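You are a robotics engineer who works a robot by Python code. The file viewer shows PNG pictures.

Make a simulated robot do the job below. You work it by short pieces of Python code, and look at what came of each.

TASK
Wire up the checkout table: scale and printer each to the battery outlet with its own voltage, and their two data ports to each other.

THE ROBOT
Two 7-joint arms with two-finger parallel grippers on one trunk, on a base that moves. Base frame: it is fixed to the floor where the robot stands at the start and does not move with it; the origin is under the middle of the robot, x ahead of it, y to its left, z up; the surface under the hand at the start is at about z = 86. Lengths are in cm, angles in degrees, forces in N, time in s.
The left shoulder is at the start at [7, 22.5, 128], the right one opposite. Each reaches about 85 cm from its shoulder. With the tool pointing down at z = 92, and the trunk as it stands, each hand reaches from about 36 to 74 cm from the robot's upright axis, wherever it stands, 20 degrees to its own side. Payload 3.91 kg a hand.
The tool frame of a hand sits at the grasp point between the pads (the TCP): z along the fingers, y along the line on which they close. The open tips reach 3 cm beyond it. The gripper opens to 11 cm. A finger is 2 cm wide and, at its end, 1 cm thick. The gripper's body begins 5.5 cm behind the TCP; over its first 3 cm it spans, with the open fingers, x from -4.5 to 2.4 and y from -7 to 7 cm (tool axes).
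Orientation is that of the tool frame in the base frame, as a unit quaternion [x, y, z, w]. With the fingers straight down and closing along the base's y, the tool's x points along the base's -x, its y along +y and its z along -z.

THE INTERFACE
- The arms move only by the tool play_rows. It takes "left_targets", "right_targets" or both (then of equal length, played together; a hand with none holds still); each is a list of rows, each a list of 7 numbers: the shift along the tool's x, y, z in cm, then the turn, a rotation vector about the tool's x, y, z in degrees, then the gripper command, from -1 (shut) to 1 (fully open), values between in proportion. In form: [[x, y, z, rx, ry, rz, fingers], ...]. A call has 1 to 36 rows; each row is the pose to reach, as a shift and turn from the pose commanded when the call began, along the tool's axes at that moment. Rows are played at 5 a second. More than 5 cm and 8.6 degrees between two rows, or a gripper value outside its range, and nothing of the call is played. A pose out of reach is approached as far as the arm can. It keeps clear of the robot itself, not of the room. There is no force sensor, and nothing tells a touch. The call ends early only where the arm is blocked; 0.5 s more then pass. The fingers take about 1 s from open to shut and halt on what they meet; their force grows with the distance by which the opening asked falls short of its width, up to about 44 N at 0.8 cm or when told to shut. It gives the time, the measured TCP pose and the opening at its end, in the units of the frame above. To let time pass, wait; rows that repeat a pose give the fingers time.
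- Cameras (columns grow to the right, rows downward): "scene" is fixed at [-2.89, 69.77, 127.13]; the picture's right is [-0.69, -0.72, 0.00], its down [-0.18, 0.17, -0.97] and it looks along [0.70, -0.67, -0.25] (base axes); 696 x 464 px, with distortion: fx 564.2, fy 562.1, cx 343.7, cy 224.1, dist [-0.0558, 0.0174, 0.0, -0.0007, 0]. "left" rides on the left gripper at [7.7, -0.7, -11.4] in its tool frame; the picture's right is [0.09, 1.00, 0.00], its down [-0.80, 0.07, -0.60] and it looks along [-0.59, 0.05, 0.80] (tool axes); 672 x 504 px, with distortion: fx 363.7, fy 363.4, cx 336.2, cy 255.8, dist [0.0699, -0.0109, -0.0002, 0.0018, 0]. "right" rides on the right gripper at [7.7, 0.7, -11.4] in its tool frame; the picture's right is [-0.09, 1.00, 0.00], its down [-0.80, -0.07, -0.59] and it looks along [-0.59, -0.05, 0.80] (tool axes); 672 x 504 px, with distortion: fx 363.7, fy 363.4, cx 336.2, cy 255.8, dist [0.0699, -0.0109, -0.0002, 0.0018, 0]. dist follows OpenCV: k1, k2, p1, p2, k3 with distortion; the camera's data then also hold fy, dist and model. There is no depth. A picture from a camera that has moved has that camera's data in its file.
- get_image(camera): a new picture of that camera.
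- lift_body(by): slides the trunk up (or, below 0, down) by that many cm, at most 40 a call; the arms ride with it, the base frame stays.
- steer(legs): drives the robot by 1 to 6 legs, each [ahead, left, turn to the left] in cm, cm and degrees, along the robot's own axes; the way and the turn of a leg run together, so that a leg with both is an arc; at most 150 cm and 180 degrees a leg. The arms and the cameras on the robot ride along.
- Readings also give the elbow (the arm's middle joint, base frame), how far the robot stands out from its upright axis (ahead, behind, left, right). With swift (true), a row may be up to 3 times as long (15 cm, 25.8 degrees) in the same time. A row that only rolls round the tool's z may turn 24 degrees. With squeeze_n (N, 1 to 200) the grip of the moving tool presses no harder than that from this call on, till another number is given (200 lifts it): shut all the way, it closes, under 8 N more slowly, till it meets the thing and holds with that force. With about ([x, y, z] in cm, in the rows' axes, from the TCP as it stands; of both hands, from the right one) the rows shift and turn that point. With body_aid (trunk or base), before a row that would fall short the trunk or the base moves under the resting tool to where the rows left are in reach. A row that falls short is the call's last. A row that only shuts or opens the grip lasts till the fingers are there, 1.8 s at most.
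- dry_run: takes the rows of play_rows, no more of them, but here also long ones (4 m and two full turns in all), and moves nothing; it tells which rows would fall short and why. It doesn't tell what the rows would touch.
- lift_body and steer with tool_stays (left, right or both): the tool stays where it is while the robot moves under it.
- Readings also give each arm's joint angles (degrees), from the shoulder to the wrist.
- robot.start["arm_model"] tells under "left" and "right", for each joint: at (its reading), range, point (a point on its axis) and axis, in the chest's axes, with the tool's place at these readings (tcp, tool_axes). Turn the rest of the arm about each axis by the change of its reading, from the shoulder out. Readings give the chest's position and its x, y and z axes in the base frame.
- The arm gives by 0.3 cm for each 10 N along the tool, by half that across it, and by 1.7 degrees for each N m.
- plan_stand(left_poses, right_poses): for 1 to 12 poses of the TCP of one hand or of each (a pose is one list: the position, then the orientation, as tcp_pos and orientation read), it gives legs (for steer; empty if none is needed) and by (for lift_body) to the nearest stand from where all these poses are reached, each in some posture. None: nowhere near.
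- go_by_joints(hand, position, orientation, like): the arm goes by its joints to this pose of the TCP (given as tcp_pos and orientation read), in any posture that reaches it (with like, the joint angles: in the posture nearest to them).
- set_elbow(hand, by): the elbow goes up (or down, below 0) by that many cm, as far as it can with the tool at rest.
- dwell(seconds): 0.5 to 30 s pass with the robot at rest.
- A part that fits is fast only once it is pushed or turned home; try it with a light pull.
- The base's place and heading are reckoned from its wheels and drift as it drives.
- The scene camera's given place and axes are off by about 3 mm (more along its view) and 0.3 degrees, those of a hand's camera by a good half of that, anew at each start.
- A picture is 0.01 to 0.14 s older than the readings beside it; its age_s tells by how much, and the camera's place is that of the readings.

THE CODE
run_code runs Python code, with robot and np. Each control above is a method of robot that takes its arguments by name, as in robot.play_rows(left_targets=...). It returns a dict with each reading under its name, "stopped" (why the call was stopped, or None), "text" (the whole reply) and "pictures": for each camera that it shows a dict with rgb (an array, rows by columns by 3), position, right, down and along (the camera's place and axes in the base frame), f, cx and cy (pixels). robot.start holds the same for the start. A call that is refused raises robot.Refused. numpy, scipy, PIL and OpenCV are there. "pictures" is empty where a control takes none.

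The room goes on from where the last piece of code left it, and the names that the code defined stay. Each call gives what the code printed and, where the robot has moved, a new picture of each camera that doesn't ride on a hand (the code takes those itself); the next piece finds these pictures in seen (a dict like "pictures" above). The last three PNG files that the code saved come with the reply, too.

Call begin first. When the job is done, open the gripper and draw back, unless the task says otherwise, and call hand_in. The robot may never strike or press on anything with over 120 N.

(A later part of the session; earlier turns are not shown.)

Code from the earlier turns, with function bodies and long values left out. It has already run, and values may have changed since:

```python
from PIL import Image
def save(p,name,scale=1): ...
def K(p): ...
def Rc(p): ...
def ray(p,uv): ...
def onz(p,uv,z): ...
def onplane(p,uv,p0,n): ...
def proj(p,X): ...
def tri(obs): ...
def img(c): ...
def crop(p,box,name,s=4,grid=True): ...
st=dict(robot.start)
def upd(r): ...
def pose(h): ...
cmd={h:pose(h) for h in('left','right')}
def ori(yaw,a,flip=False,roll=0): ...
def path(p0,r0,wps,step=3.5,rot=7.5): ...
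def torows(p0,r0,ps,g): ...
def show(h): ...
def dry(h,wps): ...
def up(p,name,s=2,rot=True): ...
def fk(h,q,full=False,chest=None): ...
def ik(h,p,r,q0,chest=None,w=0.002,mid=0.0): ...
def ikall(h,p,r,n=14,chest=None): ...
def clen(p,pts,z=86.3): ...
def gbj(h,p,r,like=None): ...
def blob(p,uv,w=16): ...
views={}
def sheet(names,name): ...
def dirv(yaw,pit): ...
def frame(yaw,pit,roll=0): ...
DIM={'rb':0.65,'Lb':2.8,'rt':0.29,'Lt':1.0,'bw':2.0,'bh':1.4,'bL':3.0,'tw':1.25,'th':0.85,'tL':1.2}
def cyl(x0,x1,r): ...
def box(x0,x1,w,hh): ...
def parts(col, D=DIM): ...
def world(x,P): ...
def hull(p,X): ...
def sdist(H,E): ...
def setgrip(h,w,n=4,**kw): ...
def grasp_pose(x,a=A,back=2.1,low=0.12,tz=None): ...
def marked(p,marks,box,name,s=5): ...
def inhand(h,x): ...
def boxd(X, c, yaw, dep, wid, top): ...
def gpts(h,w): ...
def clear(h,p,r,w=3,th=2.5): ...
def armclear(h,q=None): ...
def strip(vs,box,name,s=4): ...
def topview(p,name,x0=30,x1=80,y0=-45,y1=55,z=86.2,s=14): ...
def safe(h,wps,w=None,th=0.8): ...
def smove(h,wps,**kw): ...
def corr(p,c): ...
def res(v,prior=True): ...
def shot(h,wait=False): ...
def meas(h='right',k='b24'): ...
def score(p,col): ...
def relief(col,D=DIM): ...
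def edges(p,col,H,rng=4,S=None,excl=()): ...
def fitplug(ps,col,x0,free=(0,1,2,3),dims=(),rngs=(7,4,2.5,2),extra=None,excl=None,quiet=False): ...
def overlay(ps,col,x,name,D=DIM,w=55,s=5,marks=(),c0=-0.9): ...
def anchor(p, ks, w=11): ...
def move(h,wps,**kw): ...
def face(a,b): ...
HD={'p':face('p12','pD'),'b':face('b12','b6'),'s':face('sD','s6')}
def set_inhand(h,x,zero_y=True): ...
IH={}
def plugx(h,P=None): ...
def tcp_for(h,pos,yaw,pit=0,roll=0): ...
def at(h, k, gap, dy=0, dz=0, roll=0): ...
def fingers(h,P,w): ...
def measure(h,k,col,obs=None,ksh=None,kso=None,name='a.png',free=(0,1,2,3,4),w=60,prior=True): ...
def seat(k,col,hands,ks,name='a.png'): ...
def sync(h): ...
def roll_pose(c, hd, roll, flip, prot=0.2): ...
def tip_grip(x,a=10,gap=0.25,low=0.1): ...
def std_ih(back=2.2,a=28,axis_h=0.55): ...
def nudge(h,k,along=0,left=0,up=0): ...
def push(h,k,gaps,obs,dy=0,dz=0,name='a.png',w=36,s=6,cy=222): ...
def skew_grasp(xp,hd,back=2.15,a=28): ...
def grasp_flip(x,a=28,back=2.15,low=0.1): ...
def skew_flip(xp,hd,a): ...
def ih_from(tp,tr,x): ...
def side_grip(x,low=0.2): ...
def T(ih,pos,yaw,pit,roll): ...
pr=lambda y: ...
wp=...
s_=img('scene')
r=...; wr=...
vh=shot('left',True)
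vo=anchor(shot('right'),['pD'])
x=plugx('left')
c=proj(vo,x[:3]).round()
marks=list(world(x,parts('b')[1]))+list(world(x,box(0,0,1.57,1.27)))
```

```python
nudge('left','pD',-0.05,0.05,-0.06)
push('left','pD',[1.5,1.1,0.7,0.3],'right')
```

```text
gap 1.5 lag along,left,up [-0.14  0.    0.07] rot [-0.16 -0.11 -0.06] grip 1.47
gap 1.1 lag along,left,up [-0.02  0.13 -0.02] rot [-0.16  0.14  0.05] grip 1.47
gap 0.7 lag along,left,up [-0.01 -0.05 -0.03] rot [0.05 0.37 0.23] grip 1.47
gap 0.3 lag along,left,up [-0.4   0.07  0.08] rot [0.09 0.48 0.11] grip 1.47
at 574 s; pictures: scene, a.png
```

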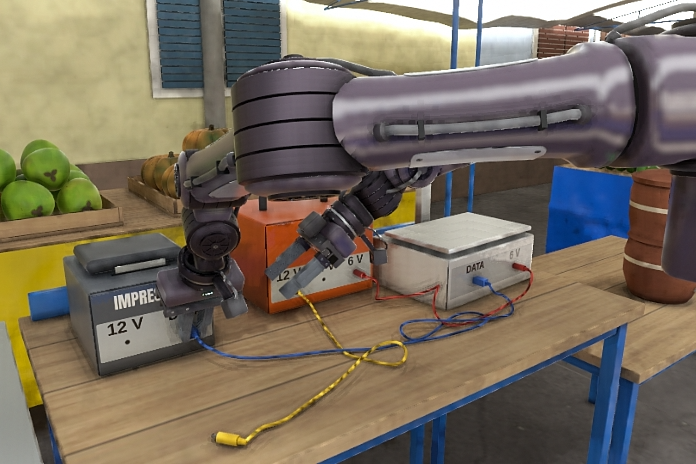

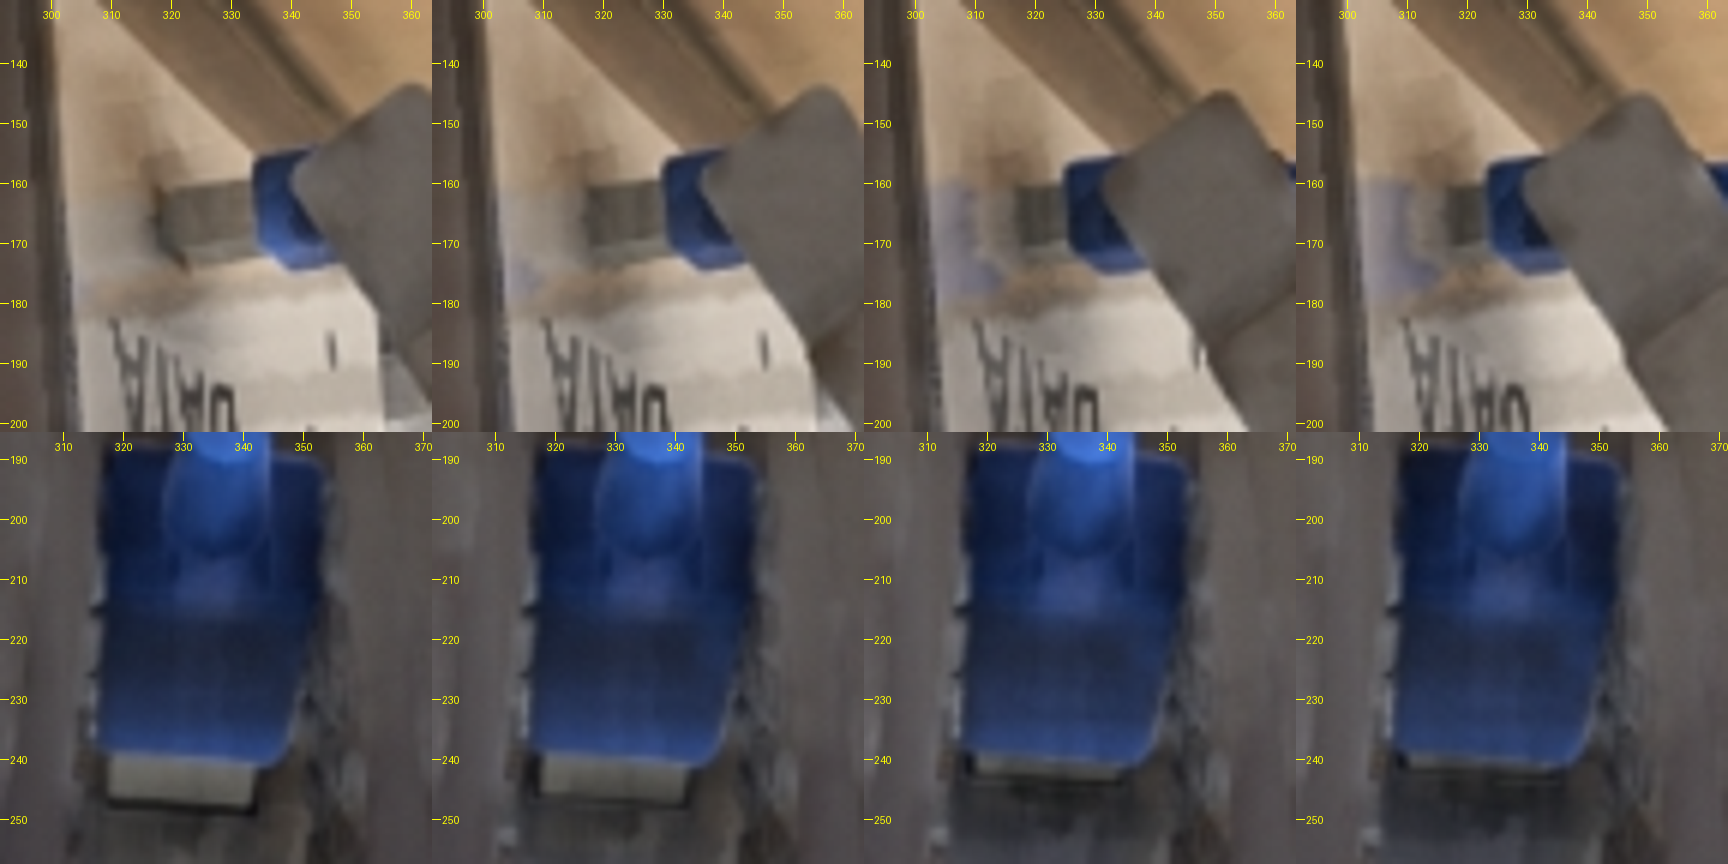

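```python
import inspect
push('left','pD',[0.0,-0.25,-0.5],'right')
```

```text
gap 0.0 lag along,left,up [-0.59  0.06  0.09] rot [ 0.01  0.6  -0.03] grip 1.47
gap -0.25 lag along,left,up [-0.16  0.1   0.07] rot [-0.03  0.49  0.08] grip 1.47
gap -0.5 lag along,left,up [-0.37  0.1   0.08] rot [0.16 0.7  0.36] grip 1.47
at 577 s; pictures: scene, a.png
```

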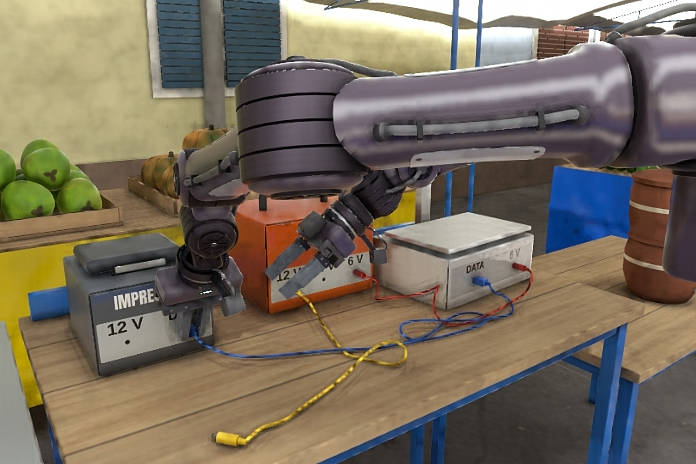

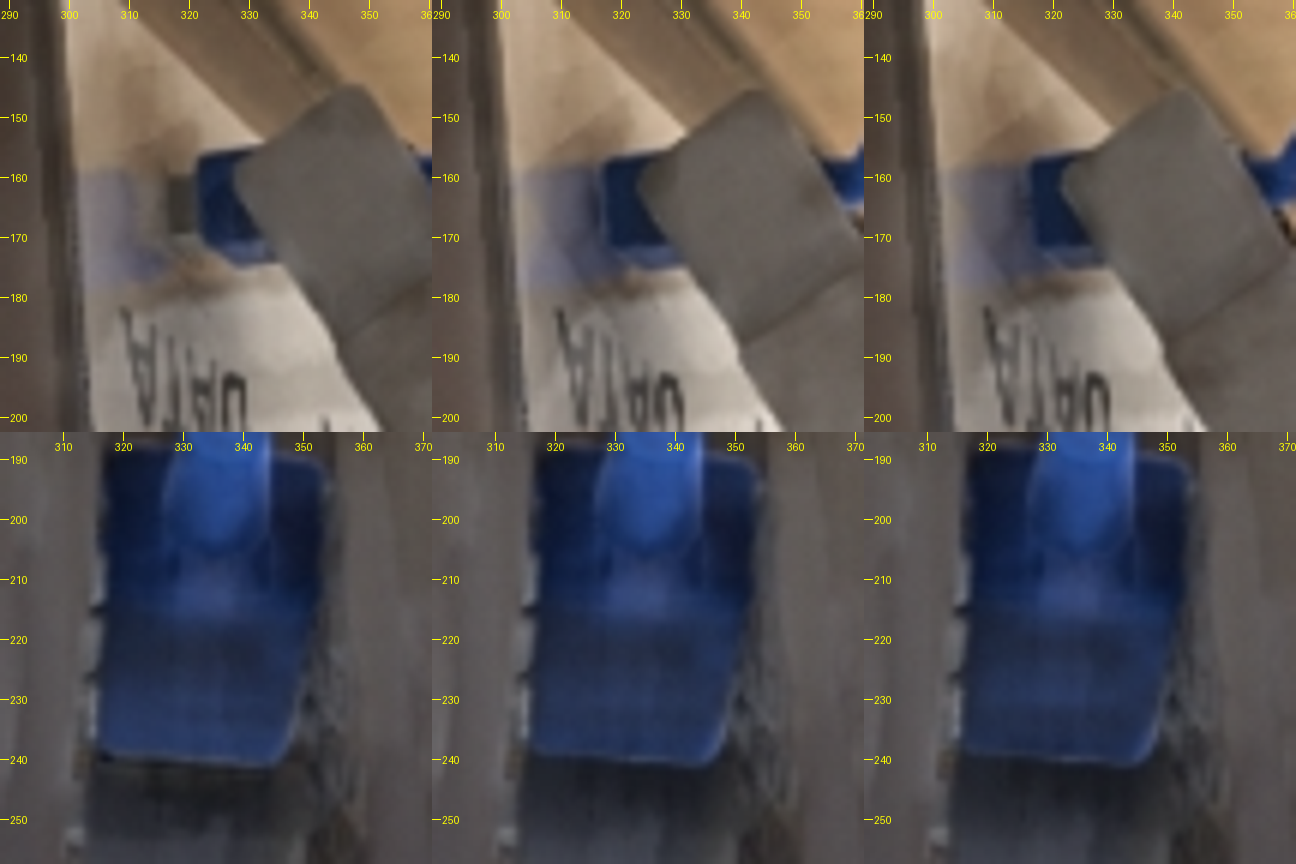

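```python
push('left','pD',[-0.7,-0.85,0.15],'right')
```

```text
gap -0.7 lag along,left,up [-0.56  0.1   0.09] rot [0.2  0.84 0.25] grip 1.47
gap -0.85 lag along,left,up [-0.75  0.15  0.13] rot [0.12 0.95 0.11] grip 1.47
gap 0.15 lag along,left,up [0.22 0.13 0.08] rot [0.07 0.23 0.11] grip 1.47
at 581 s; pictures: scene, a.png
```

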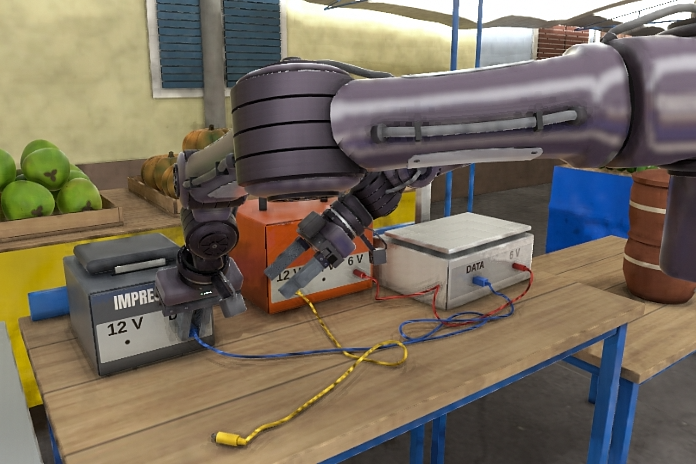

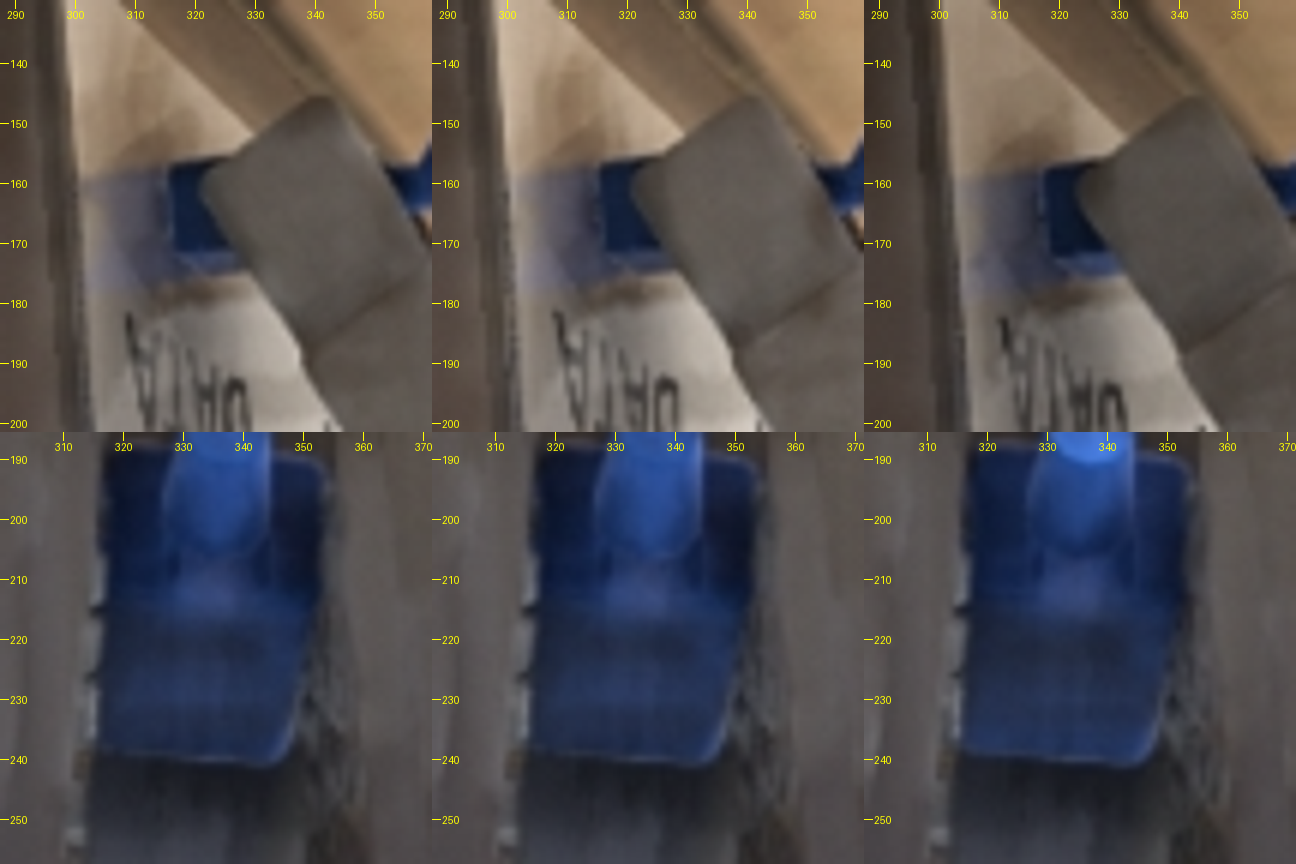

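```python
for g in(-0.6,-0.15): move('left',[at('left','pD',g)],step=0.2,quiet=True)
setgrip('left',3.0,4)
p,r=cmd['left']; move('left',[(p+r.apply([0,0,-6]),r)],step=1.2)
seat('pD','b',['right','left'],[[],[]])
img('left').keys() if False else None
Image.fromarray(shot('right')['rgb']).save('b.png'); Image.fromarray(shot('left')['rgb']).save('c.png')
```

```text
left grip 2.98
left t 586.2 pos [65.29 33.29 98.06] z [ 0.48 -0.08 -0.88] y [ 0.16  0.99 -0.  ] grip 2.98 J [87.7, 54.7, -96.9, 79.3, -53.0, -7.5, 103.9] elbow [25.73, 45.96, 125.9]
  err [0.07 0.1  0.22] [-0.05 -0.23 -0.03]
fit [70.97 32.49 90.48 -8.9   0.    0.  ] {} n [42, 66] med 0.39
front face along,left,up [ 0.03  0.12 -0.02]
at 587 s; pictures: scene, a.png, b.png, c.png
```

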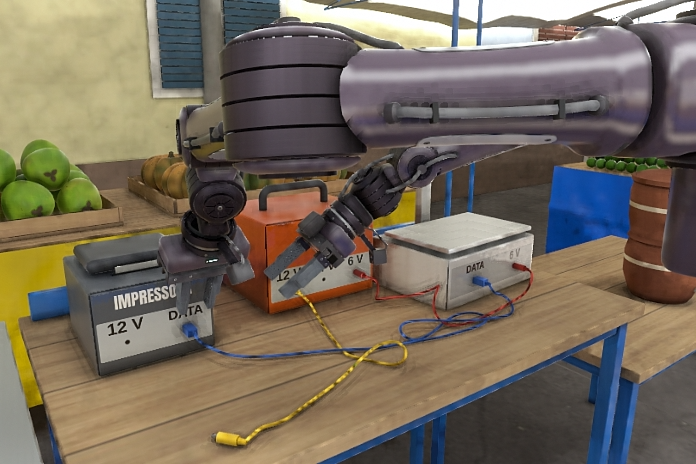

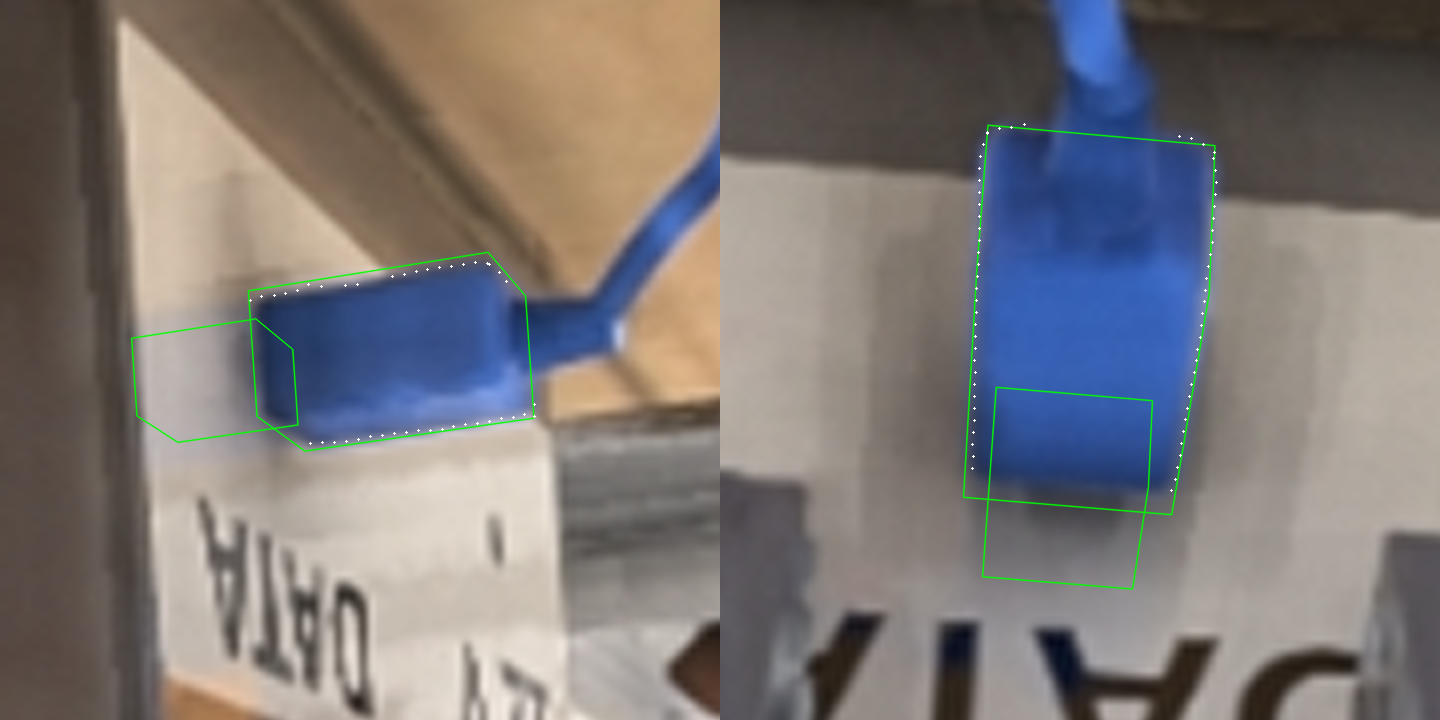

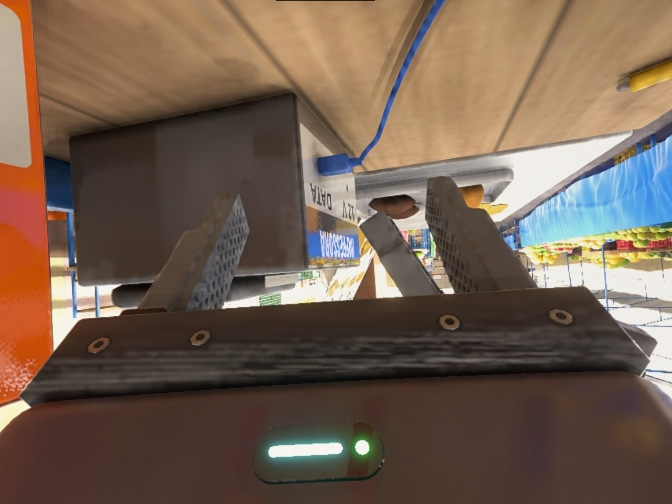

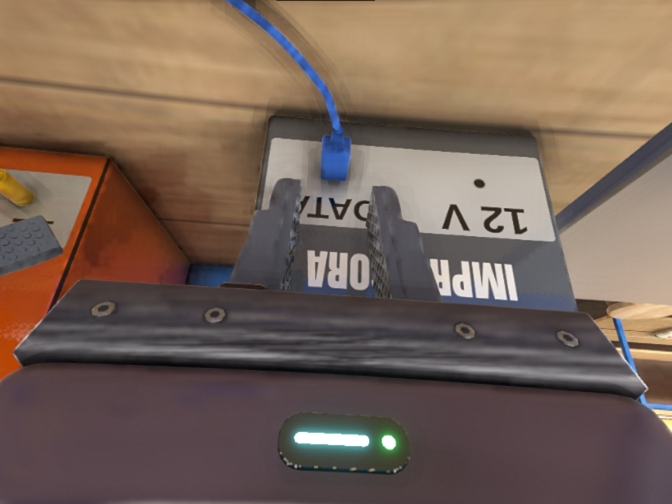

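```python
x,_=fitplug([views['y3']],'y',[48.5+1,41+0.5,86.6,30,0,0],free=(0,1,3))
overlay([views['y3']],'y',x,'a.png',w=50,s=6)
xy=x.copy()
gp,gr=skew_grasp(xy,min(xy[3],26))
print(gp, DIM)
p,r=cmd['left']
wps=[(p+[-5,0,2],r),(gp+[0,0,8],gr),(gp+[0,0,3],gr),(gp,gr)]
print(dry('left',wps)['text'][:600])
```

```text
fit [49.59 41.53 86.6  31.01  0.    0.  ] {} n [36] med 0.31
[47.26 40.23 89.22] {'rb': 0.597, 'Lb': 2.52, 'rt': 0.275, 'Lt': 0.95, 'bw': 1.57, 'bh': 1.27, 'bL': 2.5, 'tw': 1.2, 'th': 0.8, 'tL': 1.35}
every row is in reach
every row is in reach
at 587 s; pictures: scene, a.png
```

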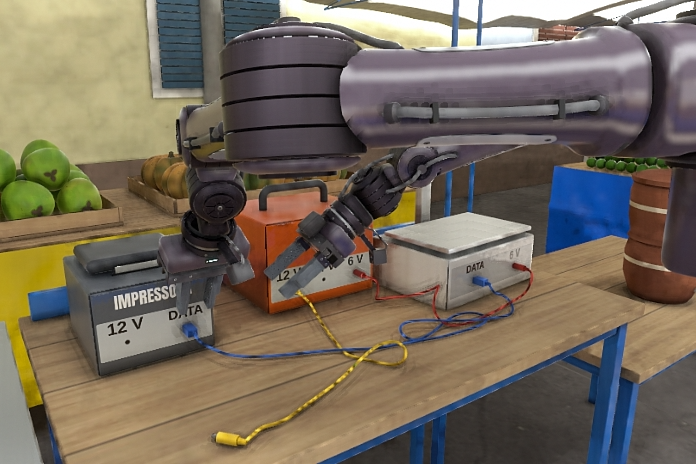

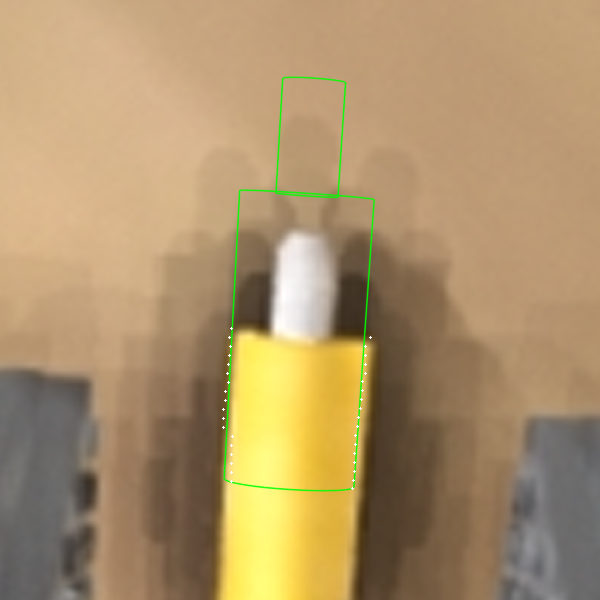

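```python
x,_=fitplug([views['y3']],'y',[48.5,40.9,86.6,31,0,0],free=(0,1,3))
xy=x.copy()
gp,gr=skew_grasp(xy,min(xy[3],29))
p,r=cmd['left']
wps=[(p+[-5,0,2],r),(gp+[0,0,8],gr),(gp+[0,0,3],gr)]
t=dry('left',wps+[(gp,gr)])['text']
if 'every row' in t:
    move('left',wps,step=2.5)
    sync('left')
    v=shot('left',True); views['y4']=v
    x,_=fitplug([v],'y',xy,free=(0,1,3)); overlay([v],'y',x,'a.png',w=60,s=6); Image.fromarray(v['rgb']).save('b.png')
```

```text
fit [48.52 40.89 86.6  30.59  0.    0.  ] {} n [79] med 0.32
every row is in reach
left t 590.1 pos [46.2  39.54 92.41] z [ 0.41  0.22 -0.88] y [-0.49  0.87 -0.01] grip 2.98 J [87.6, 80.1, -107.7, 115.5, -56.7, -33.6, 147.7] elbow [13.83, 51.69, 125.41]
  err [-0.01 -0.01  0.19] [-0.28 -0.29  0.15]
sync [ 0.01 -0.08  0.06] [-0.28 -0.29  0.15]
fit [48.56 40.87 86.6  30.09  0.    0.  ] {} n [81] med 0.45
at 595 s; pictures: scene, a.png, b.png
```

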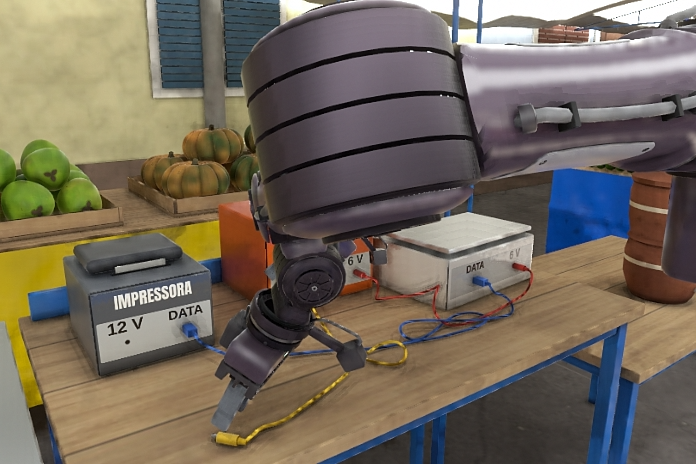

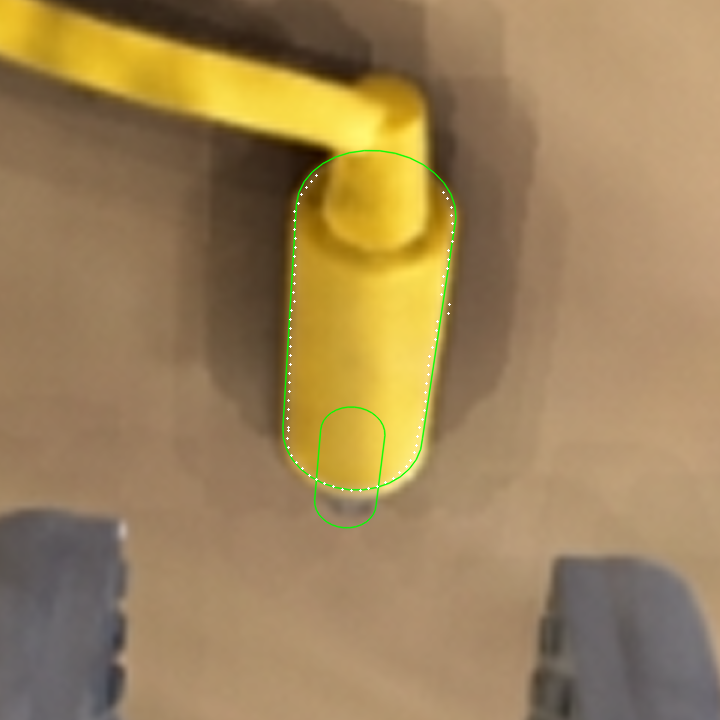

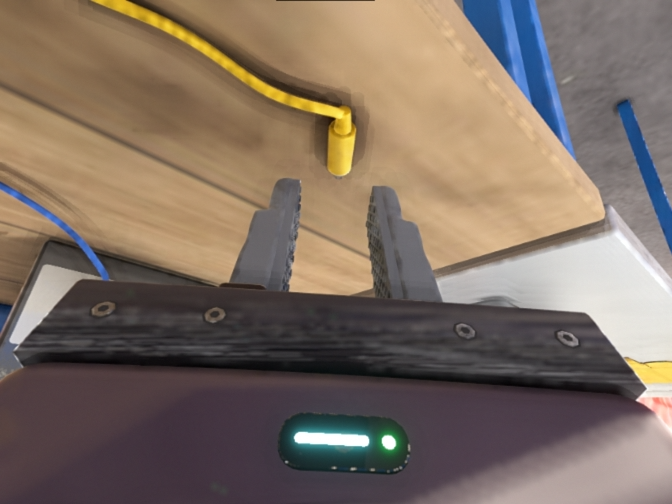

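```python
xy=x.copy(); gp,gr=skew_grasp(xy,min(xy[3],29.5))
print(dry('left',[(gp+[0,0,2],gr),(gp,gr)])['text'])
move('left',[(gp+[0,0,2],gr),(gp,gr)],step=0.4)
v1=shot('left',True)
setgrip('left',0,6)
v2=shot('left',True)
Image.fromarray(np.hstack([np.array(crop(v,(256,130,416,290),'a.png',4)) for v in (v1,v2)])).save('a.png')
```

```text
every row is in reach
every row is in reach
left t 596.6 pos [46.09 39.59 89.27] z [ 0.41  0.23 -0.88] y [-0.5   0.87  0.  ] grip 2.98 J [83.4, 77.7, -109.1, 112.4, -51.2, -35.2, 146.2] elbow [14.97, 51.22, 124.9]
  err [-0.15  0.06  0.05] [-0.03  0.09  0.24]
left grip 1.11
at 600 s; pictures: scene, a.png
```

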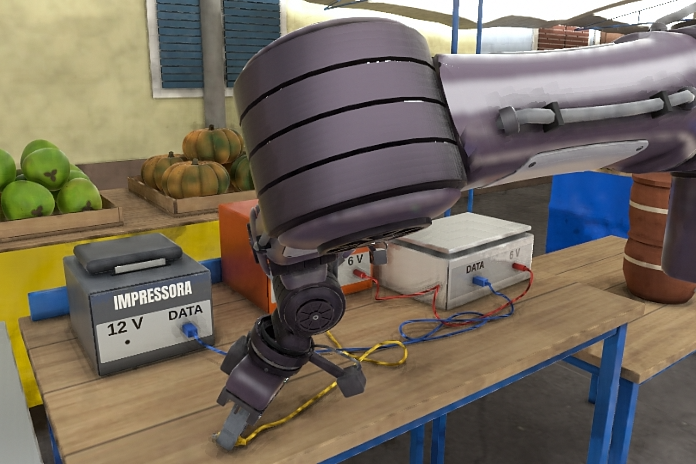

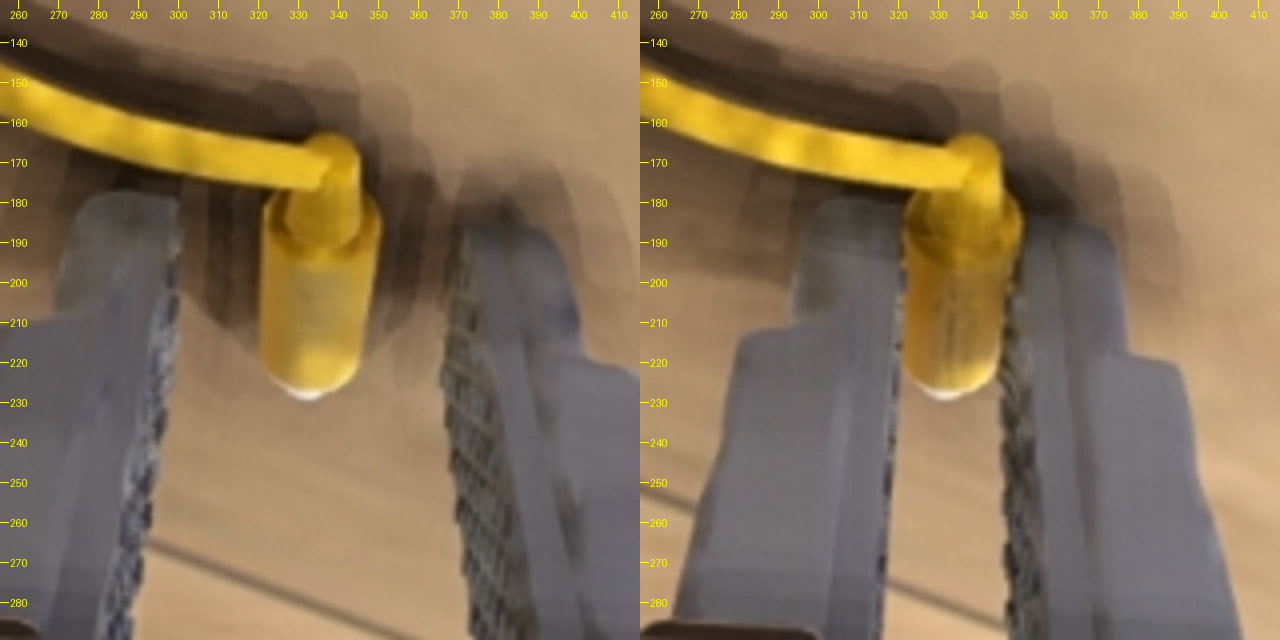

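```python
IH['left']=std_ih(back=2.15,axis_h=0.5)
p,r=cmd['left']
wps=[(p+[0,0,4],r),tcp_for('left',[55,42,91.5],10),tcp_for('left',[60,43,91.0],-8.9)]
t=dry('left',wps+[at('left','p12',2.9),at('left','p12',-0.5)])['text']
if 'every row' in t:
    move('left',wps,step=1.2)
    Image.fromarray(shot('left',True)['rgb']).save('b.png'); topview(img('scene'),'a.png')
```

```text
every row is in reach
left t 603.5 pos [57.19 43.35 93.66] z [ 0.47 -0.07 -0.88] y [0.15 0.99 0.  ] grip 1.11 J [87.5, 72.7, -104.9, 87.8, -44.6, -3.4, 95.5] elbow [17.66, 50.7, 125.89]
  err [-0.17 -0.06  0.04] [ 0.14 -0.22  0.19]
at 604 s; pictures: scene, b.png, a.png
```

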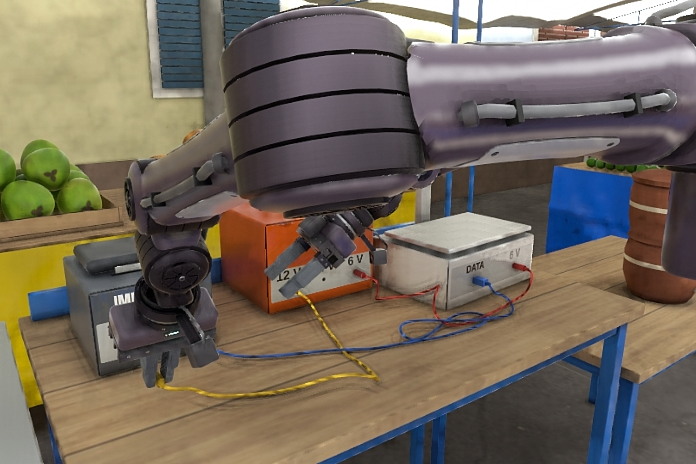

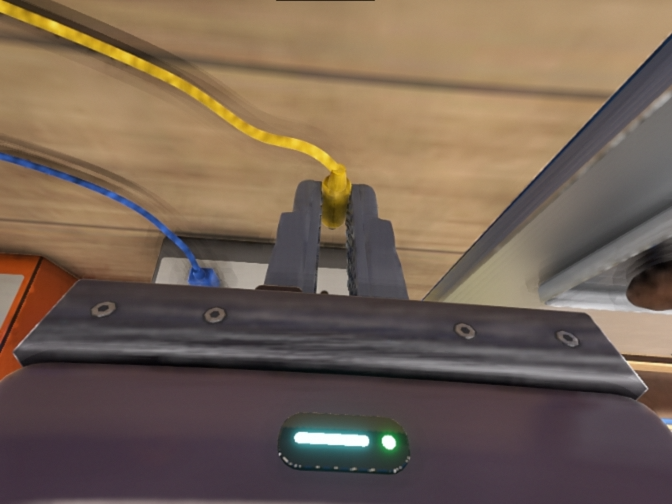

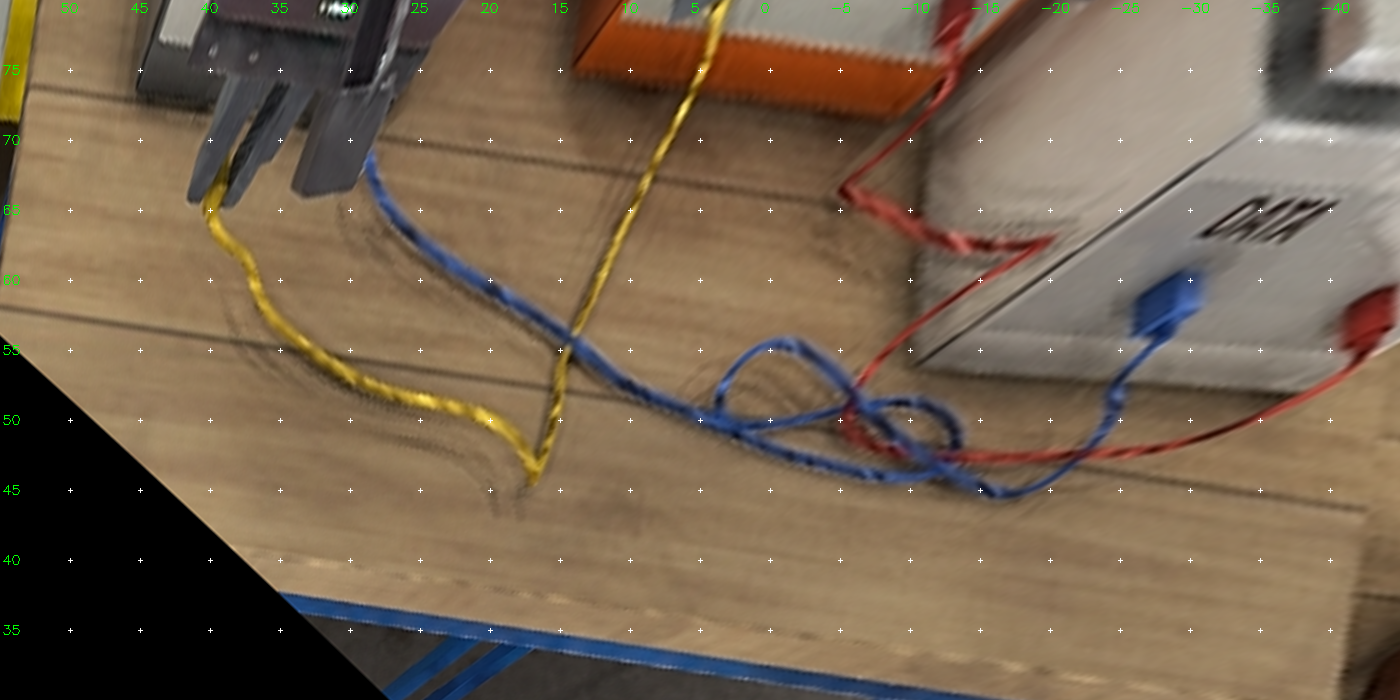

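```python
move('left',[at('left','p12',5),at('left','p12',2.9)],step=0.8)
sync('left')
move('left',[at('left','p12',2.9)],quiet=True)
x,e=measure('left','p12','y','right')
Image.fromarray(shot('right')['rgb']).save('b.png'); Image.fromarray(shot('left')['rgb']).save('c.png')
```

```text
left t 607.0 pos [66.76 42.22 92.99] z [ 0.47 -0.07 -0.88] y [0.15 0.99 0.01] grip 1.11 J [86.4, 53.2, -105.7, 62.5, -44.1, 4.5, 94.7] elbow [26.58, 45.28, 125.02]
  err [-0.05  0.07 -0.07] [ 0.29 -0.12  0.1 ]
sync [-0.02  0.08 -0.05] [ 0.29 -0.12  0.1 ]
anchor [('p12', array([-0.38,  0.12]))]
anchor [('p12', array([-0.86,  5.26]))]
fit [69.83 41.71 90.16 -8.55  1.36  0.  ] {} n [73, 4] med 0.51
tip along,left,up [-1.56  0.04 -0.27] yaw err 0.4 pitch 1.4 roll 0.0
at 613 s; pictures: scene, a.png, b.png, c.png
```

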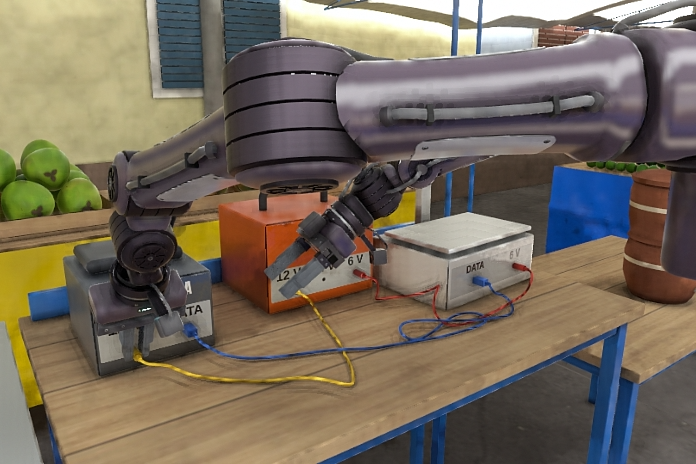

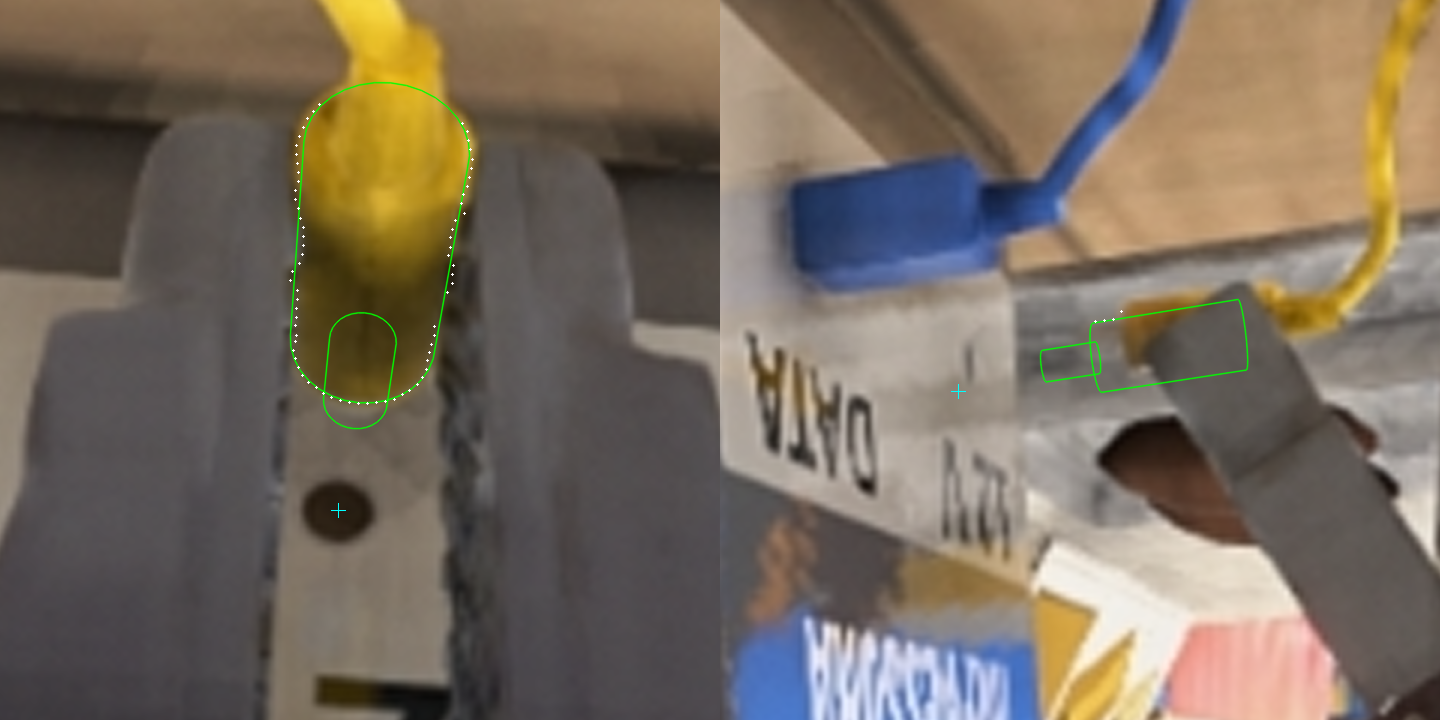

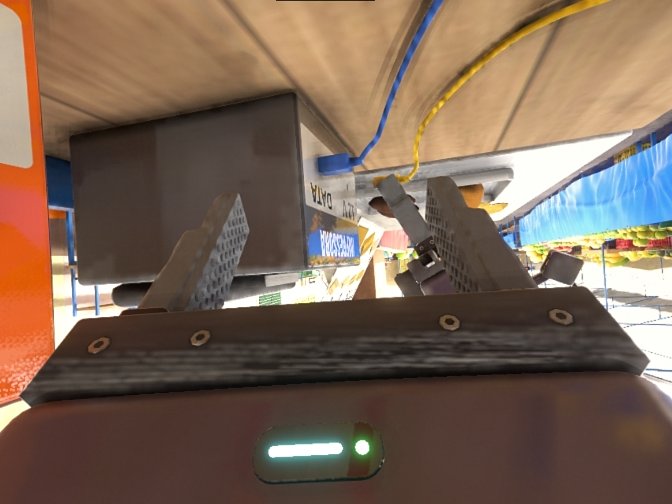

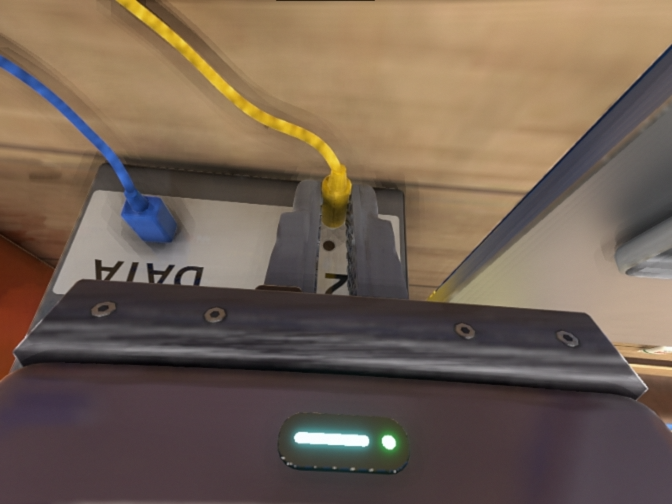

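```python
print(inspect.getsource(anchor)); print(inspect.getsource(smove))
print(shot('right')['position'],cmd['right'][0])
wps=[(np.array([60.5,26,98.]),ori(62,52))]
t=dry('right',wps)['text']
if 'every row' in t:
    smove('right',wps,step=1.5)
    o=shot('right',True); print(o['position']); Image.fromarray(o['rgb']).save('b.png')
    x,e=measure('left','p12','y','right')
```

```text
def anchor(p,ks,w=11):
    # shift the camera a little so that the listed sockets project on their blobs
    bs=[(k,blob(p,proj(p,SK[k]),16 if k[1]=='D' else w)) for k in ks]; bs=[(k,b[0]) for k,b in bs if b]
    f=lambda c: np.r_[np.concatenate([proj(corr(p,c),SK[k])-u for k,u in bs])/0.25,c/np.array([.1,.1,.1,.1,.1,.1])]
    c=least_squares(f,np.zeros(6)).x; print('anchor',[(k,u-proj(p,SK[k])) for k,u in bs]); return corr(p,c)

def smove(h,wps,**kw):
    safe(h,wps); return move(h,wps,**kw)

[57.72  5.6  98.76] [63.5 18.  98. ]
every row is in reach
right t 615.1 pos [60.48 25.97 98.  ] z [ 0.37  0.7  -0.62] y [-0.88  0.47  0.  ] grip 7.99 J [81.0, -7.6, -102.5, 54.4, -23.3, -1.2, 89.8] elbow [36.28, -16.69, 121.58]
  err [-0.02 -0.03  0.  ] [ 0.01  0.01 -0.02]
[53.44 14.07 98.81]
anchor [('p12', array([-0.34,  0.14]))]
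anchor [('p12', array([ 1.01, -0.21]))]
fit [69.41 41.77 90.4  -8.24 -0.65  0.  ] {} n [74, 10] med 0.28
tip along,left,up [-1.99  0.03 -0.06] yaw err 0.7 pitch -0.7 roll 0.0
at 616 s; pictures: scene, b.png, a.png
```

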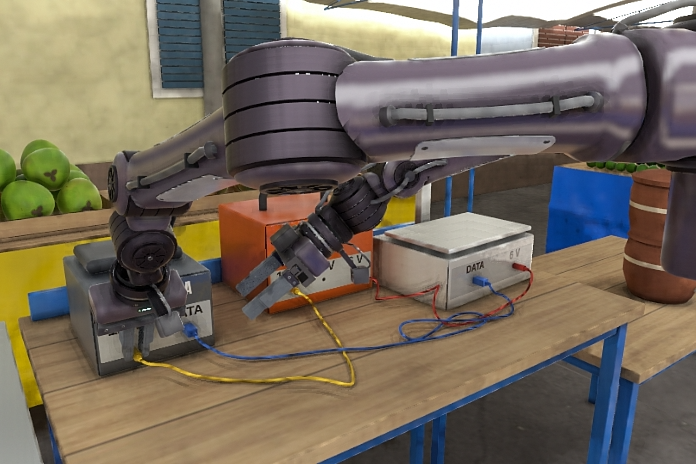

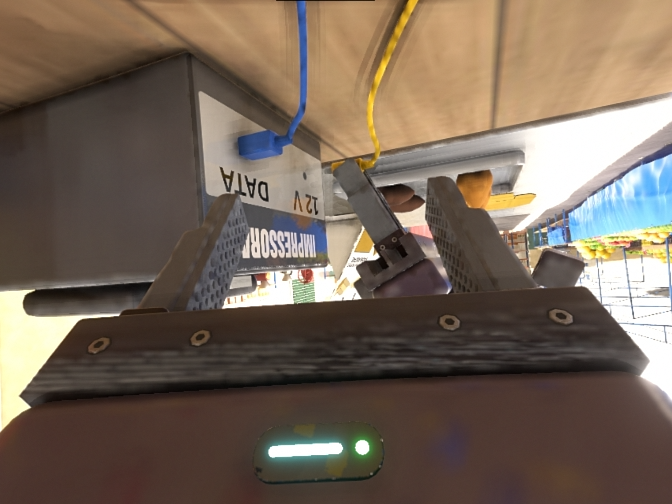

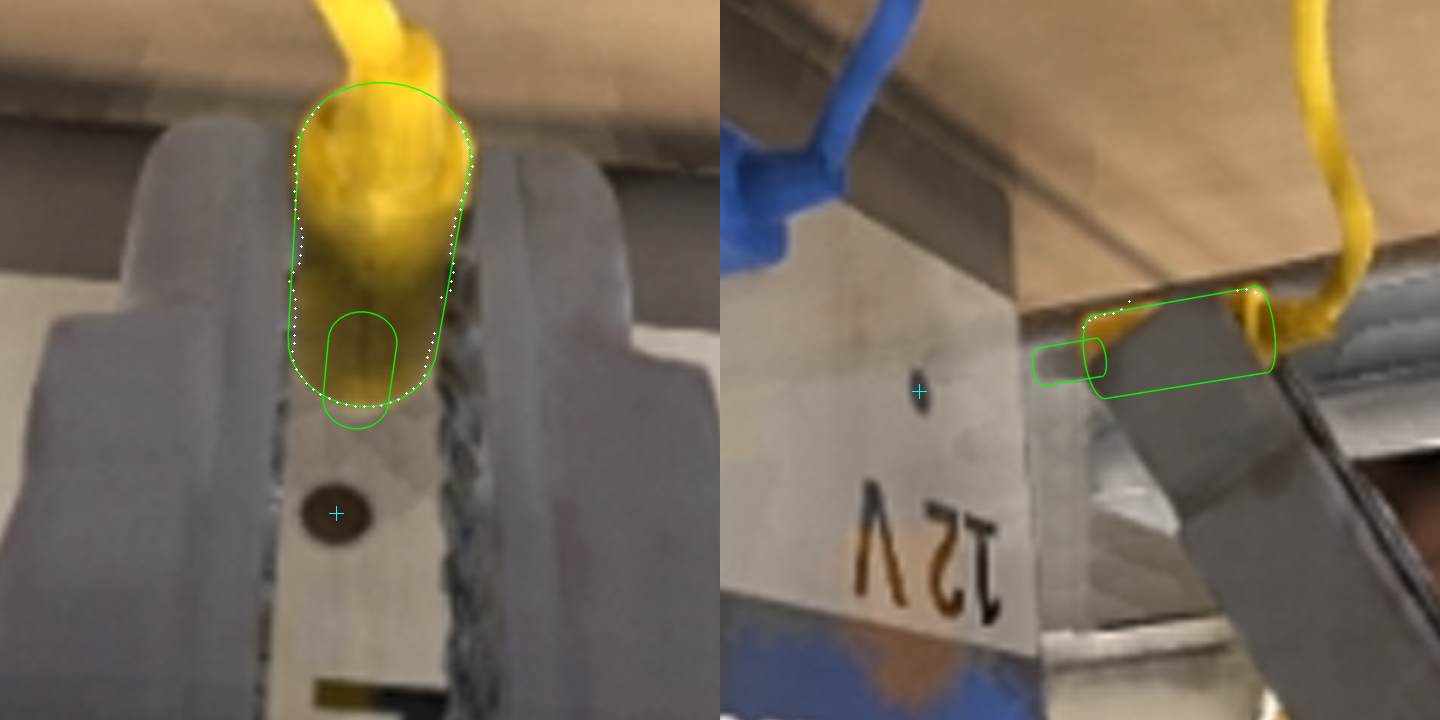

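```python
nudge('left','p12',-0.04,0.03,-0.05)
move('left',[at('left','p12',1.85)],step=0.3,quiet=True)
x,e=measure('left','p12','y','right')
```

```text
anchor [('p12', array([-1.23, -3.84]))]
anchor [('p12', array([ 1.06, -0.01]))]
fit [70.51 41.57 90.44 -8.13 -0.9   0.  ] {} n [76, 9] med 0.31
tip along,left,up [-0.88  0.01 -0.02] yaw err 0.8 pitch -0.9 roll 0.0
at 618 s; pictures: scene, a.png
```

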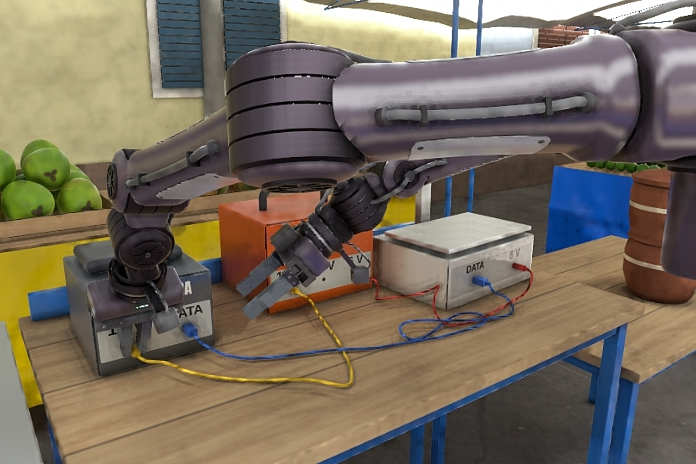

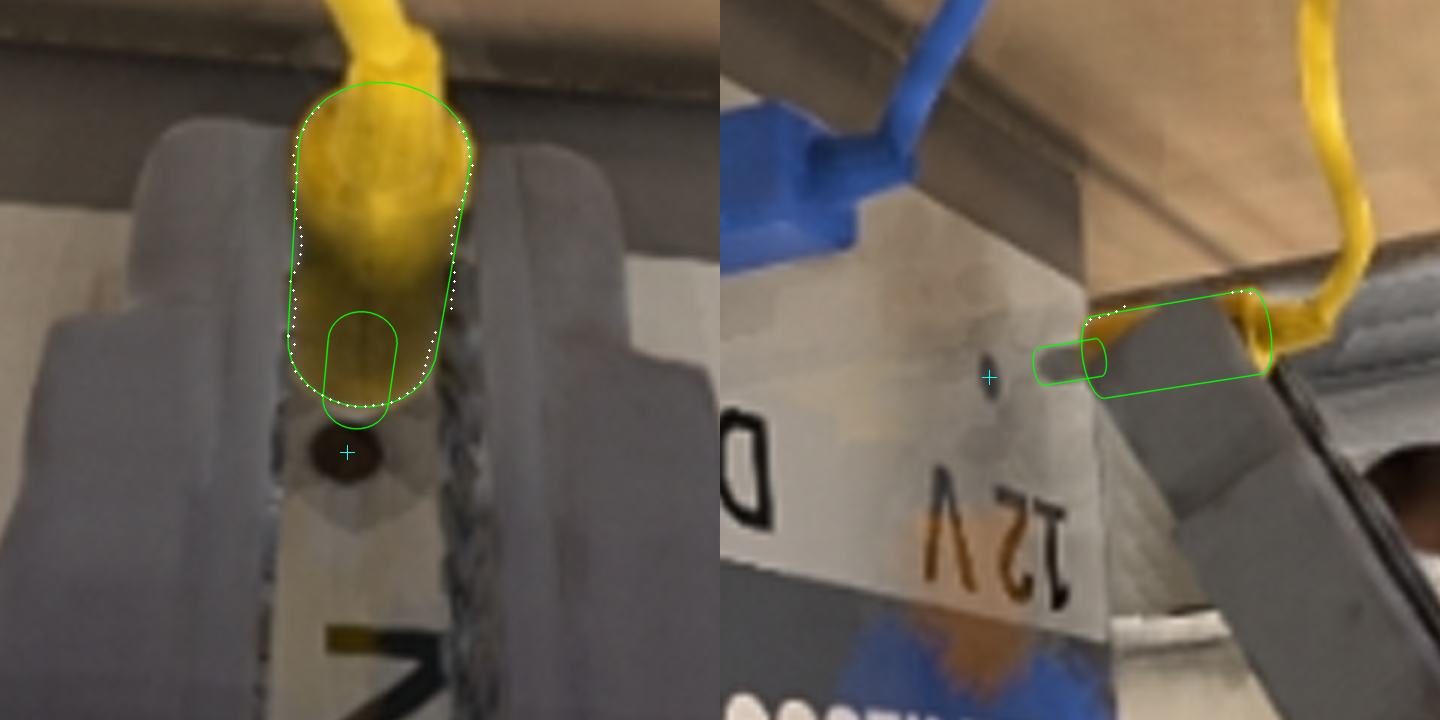

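```python
push('left','p12',[0.9,0.5,0.1,-0.25],'right',cy=205)
```

```text
gap 0.9 lag along,left,up [ 0.04 -0.06  0.05] rot [-0.25  0.5   0.08] grip 1.11
gap 0.5 lag along,left,up [-0.21  0.03  0.1 ] rot [-0.23  0.64  0.08] grip 1.11
gap 0.1 lag along,left,up [-0.55  0.1   0.17] rot [-0.32  0.98  0.05] grip 1.11
gap -0.25 lag along,left,up [-0.35  0.01  0.02] rot [-0.32  0.98  0.05] grip 1.11
at 624 s; pictures: scene, a.png
```

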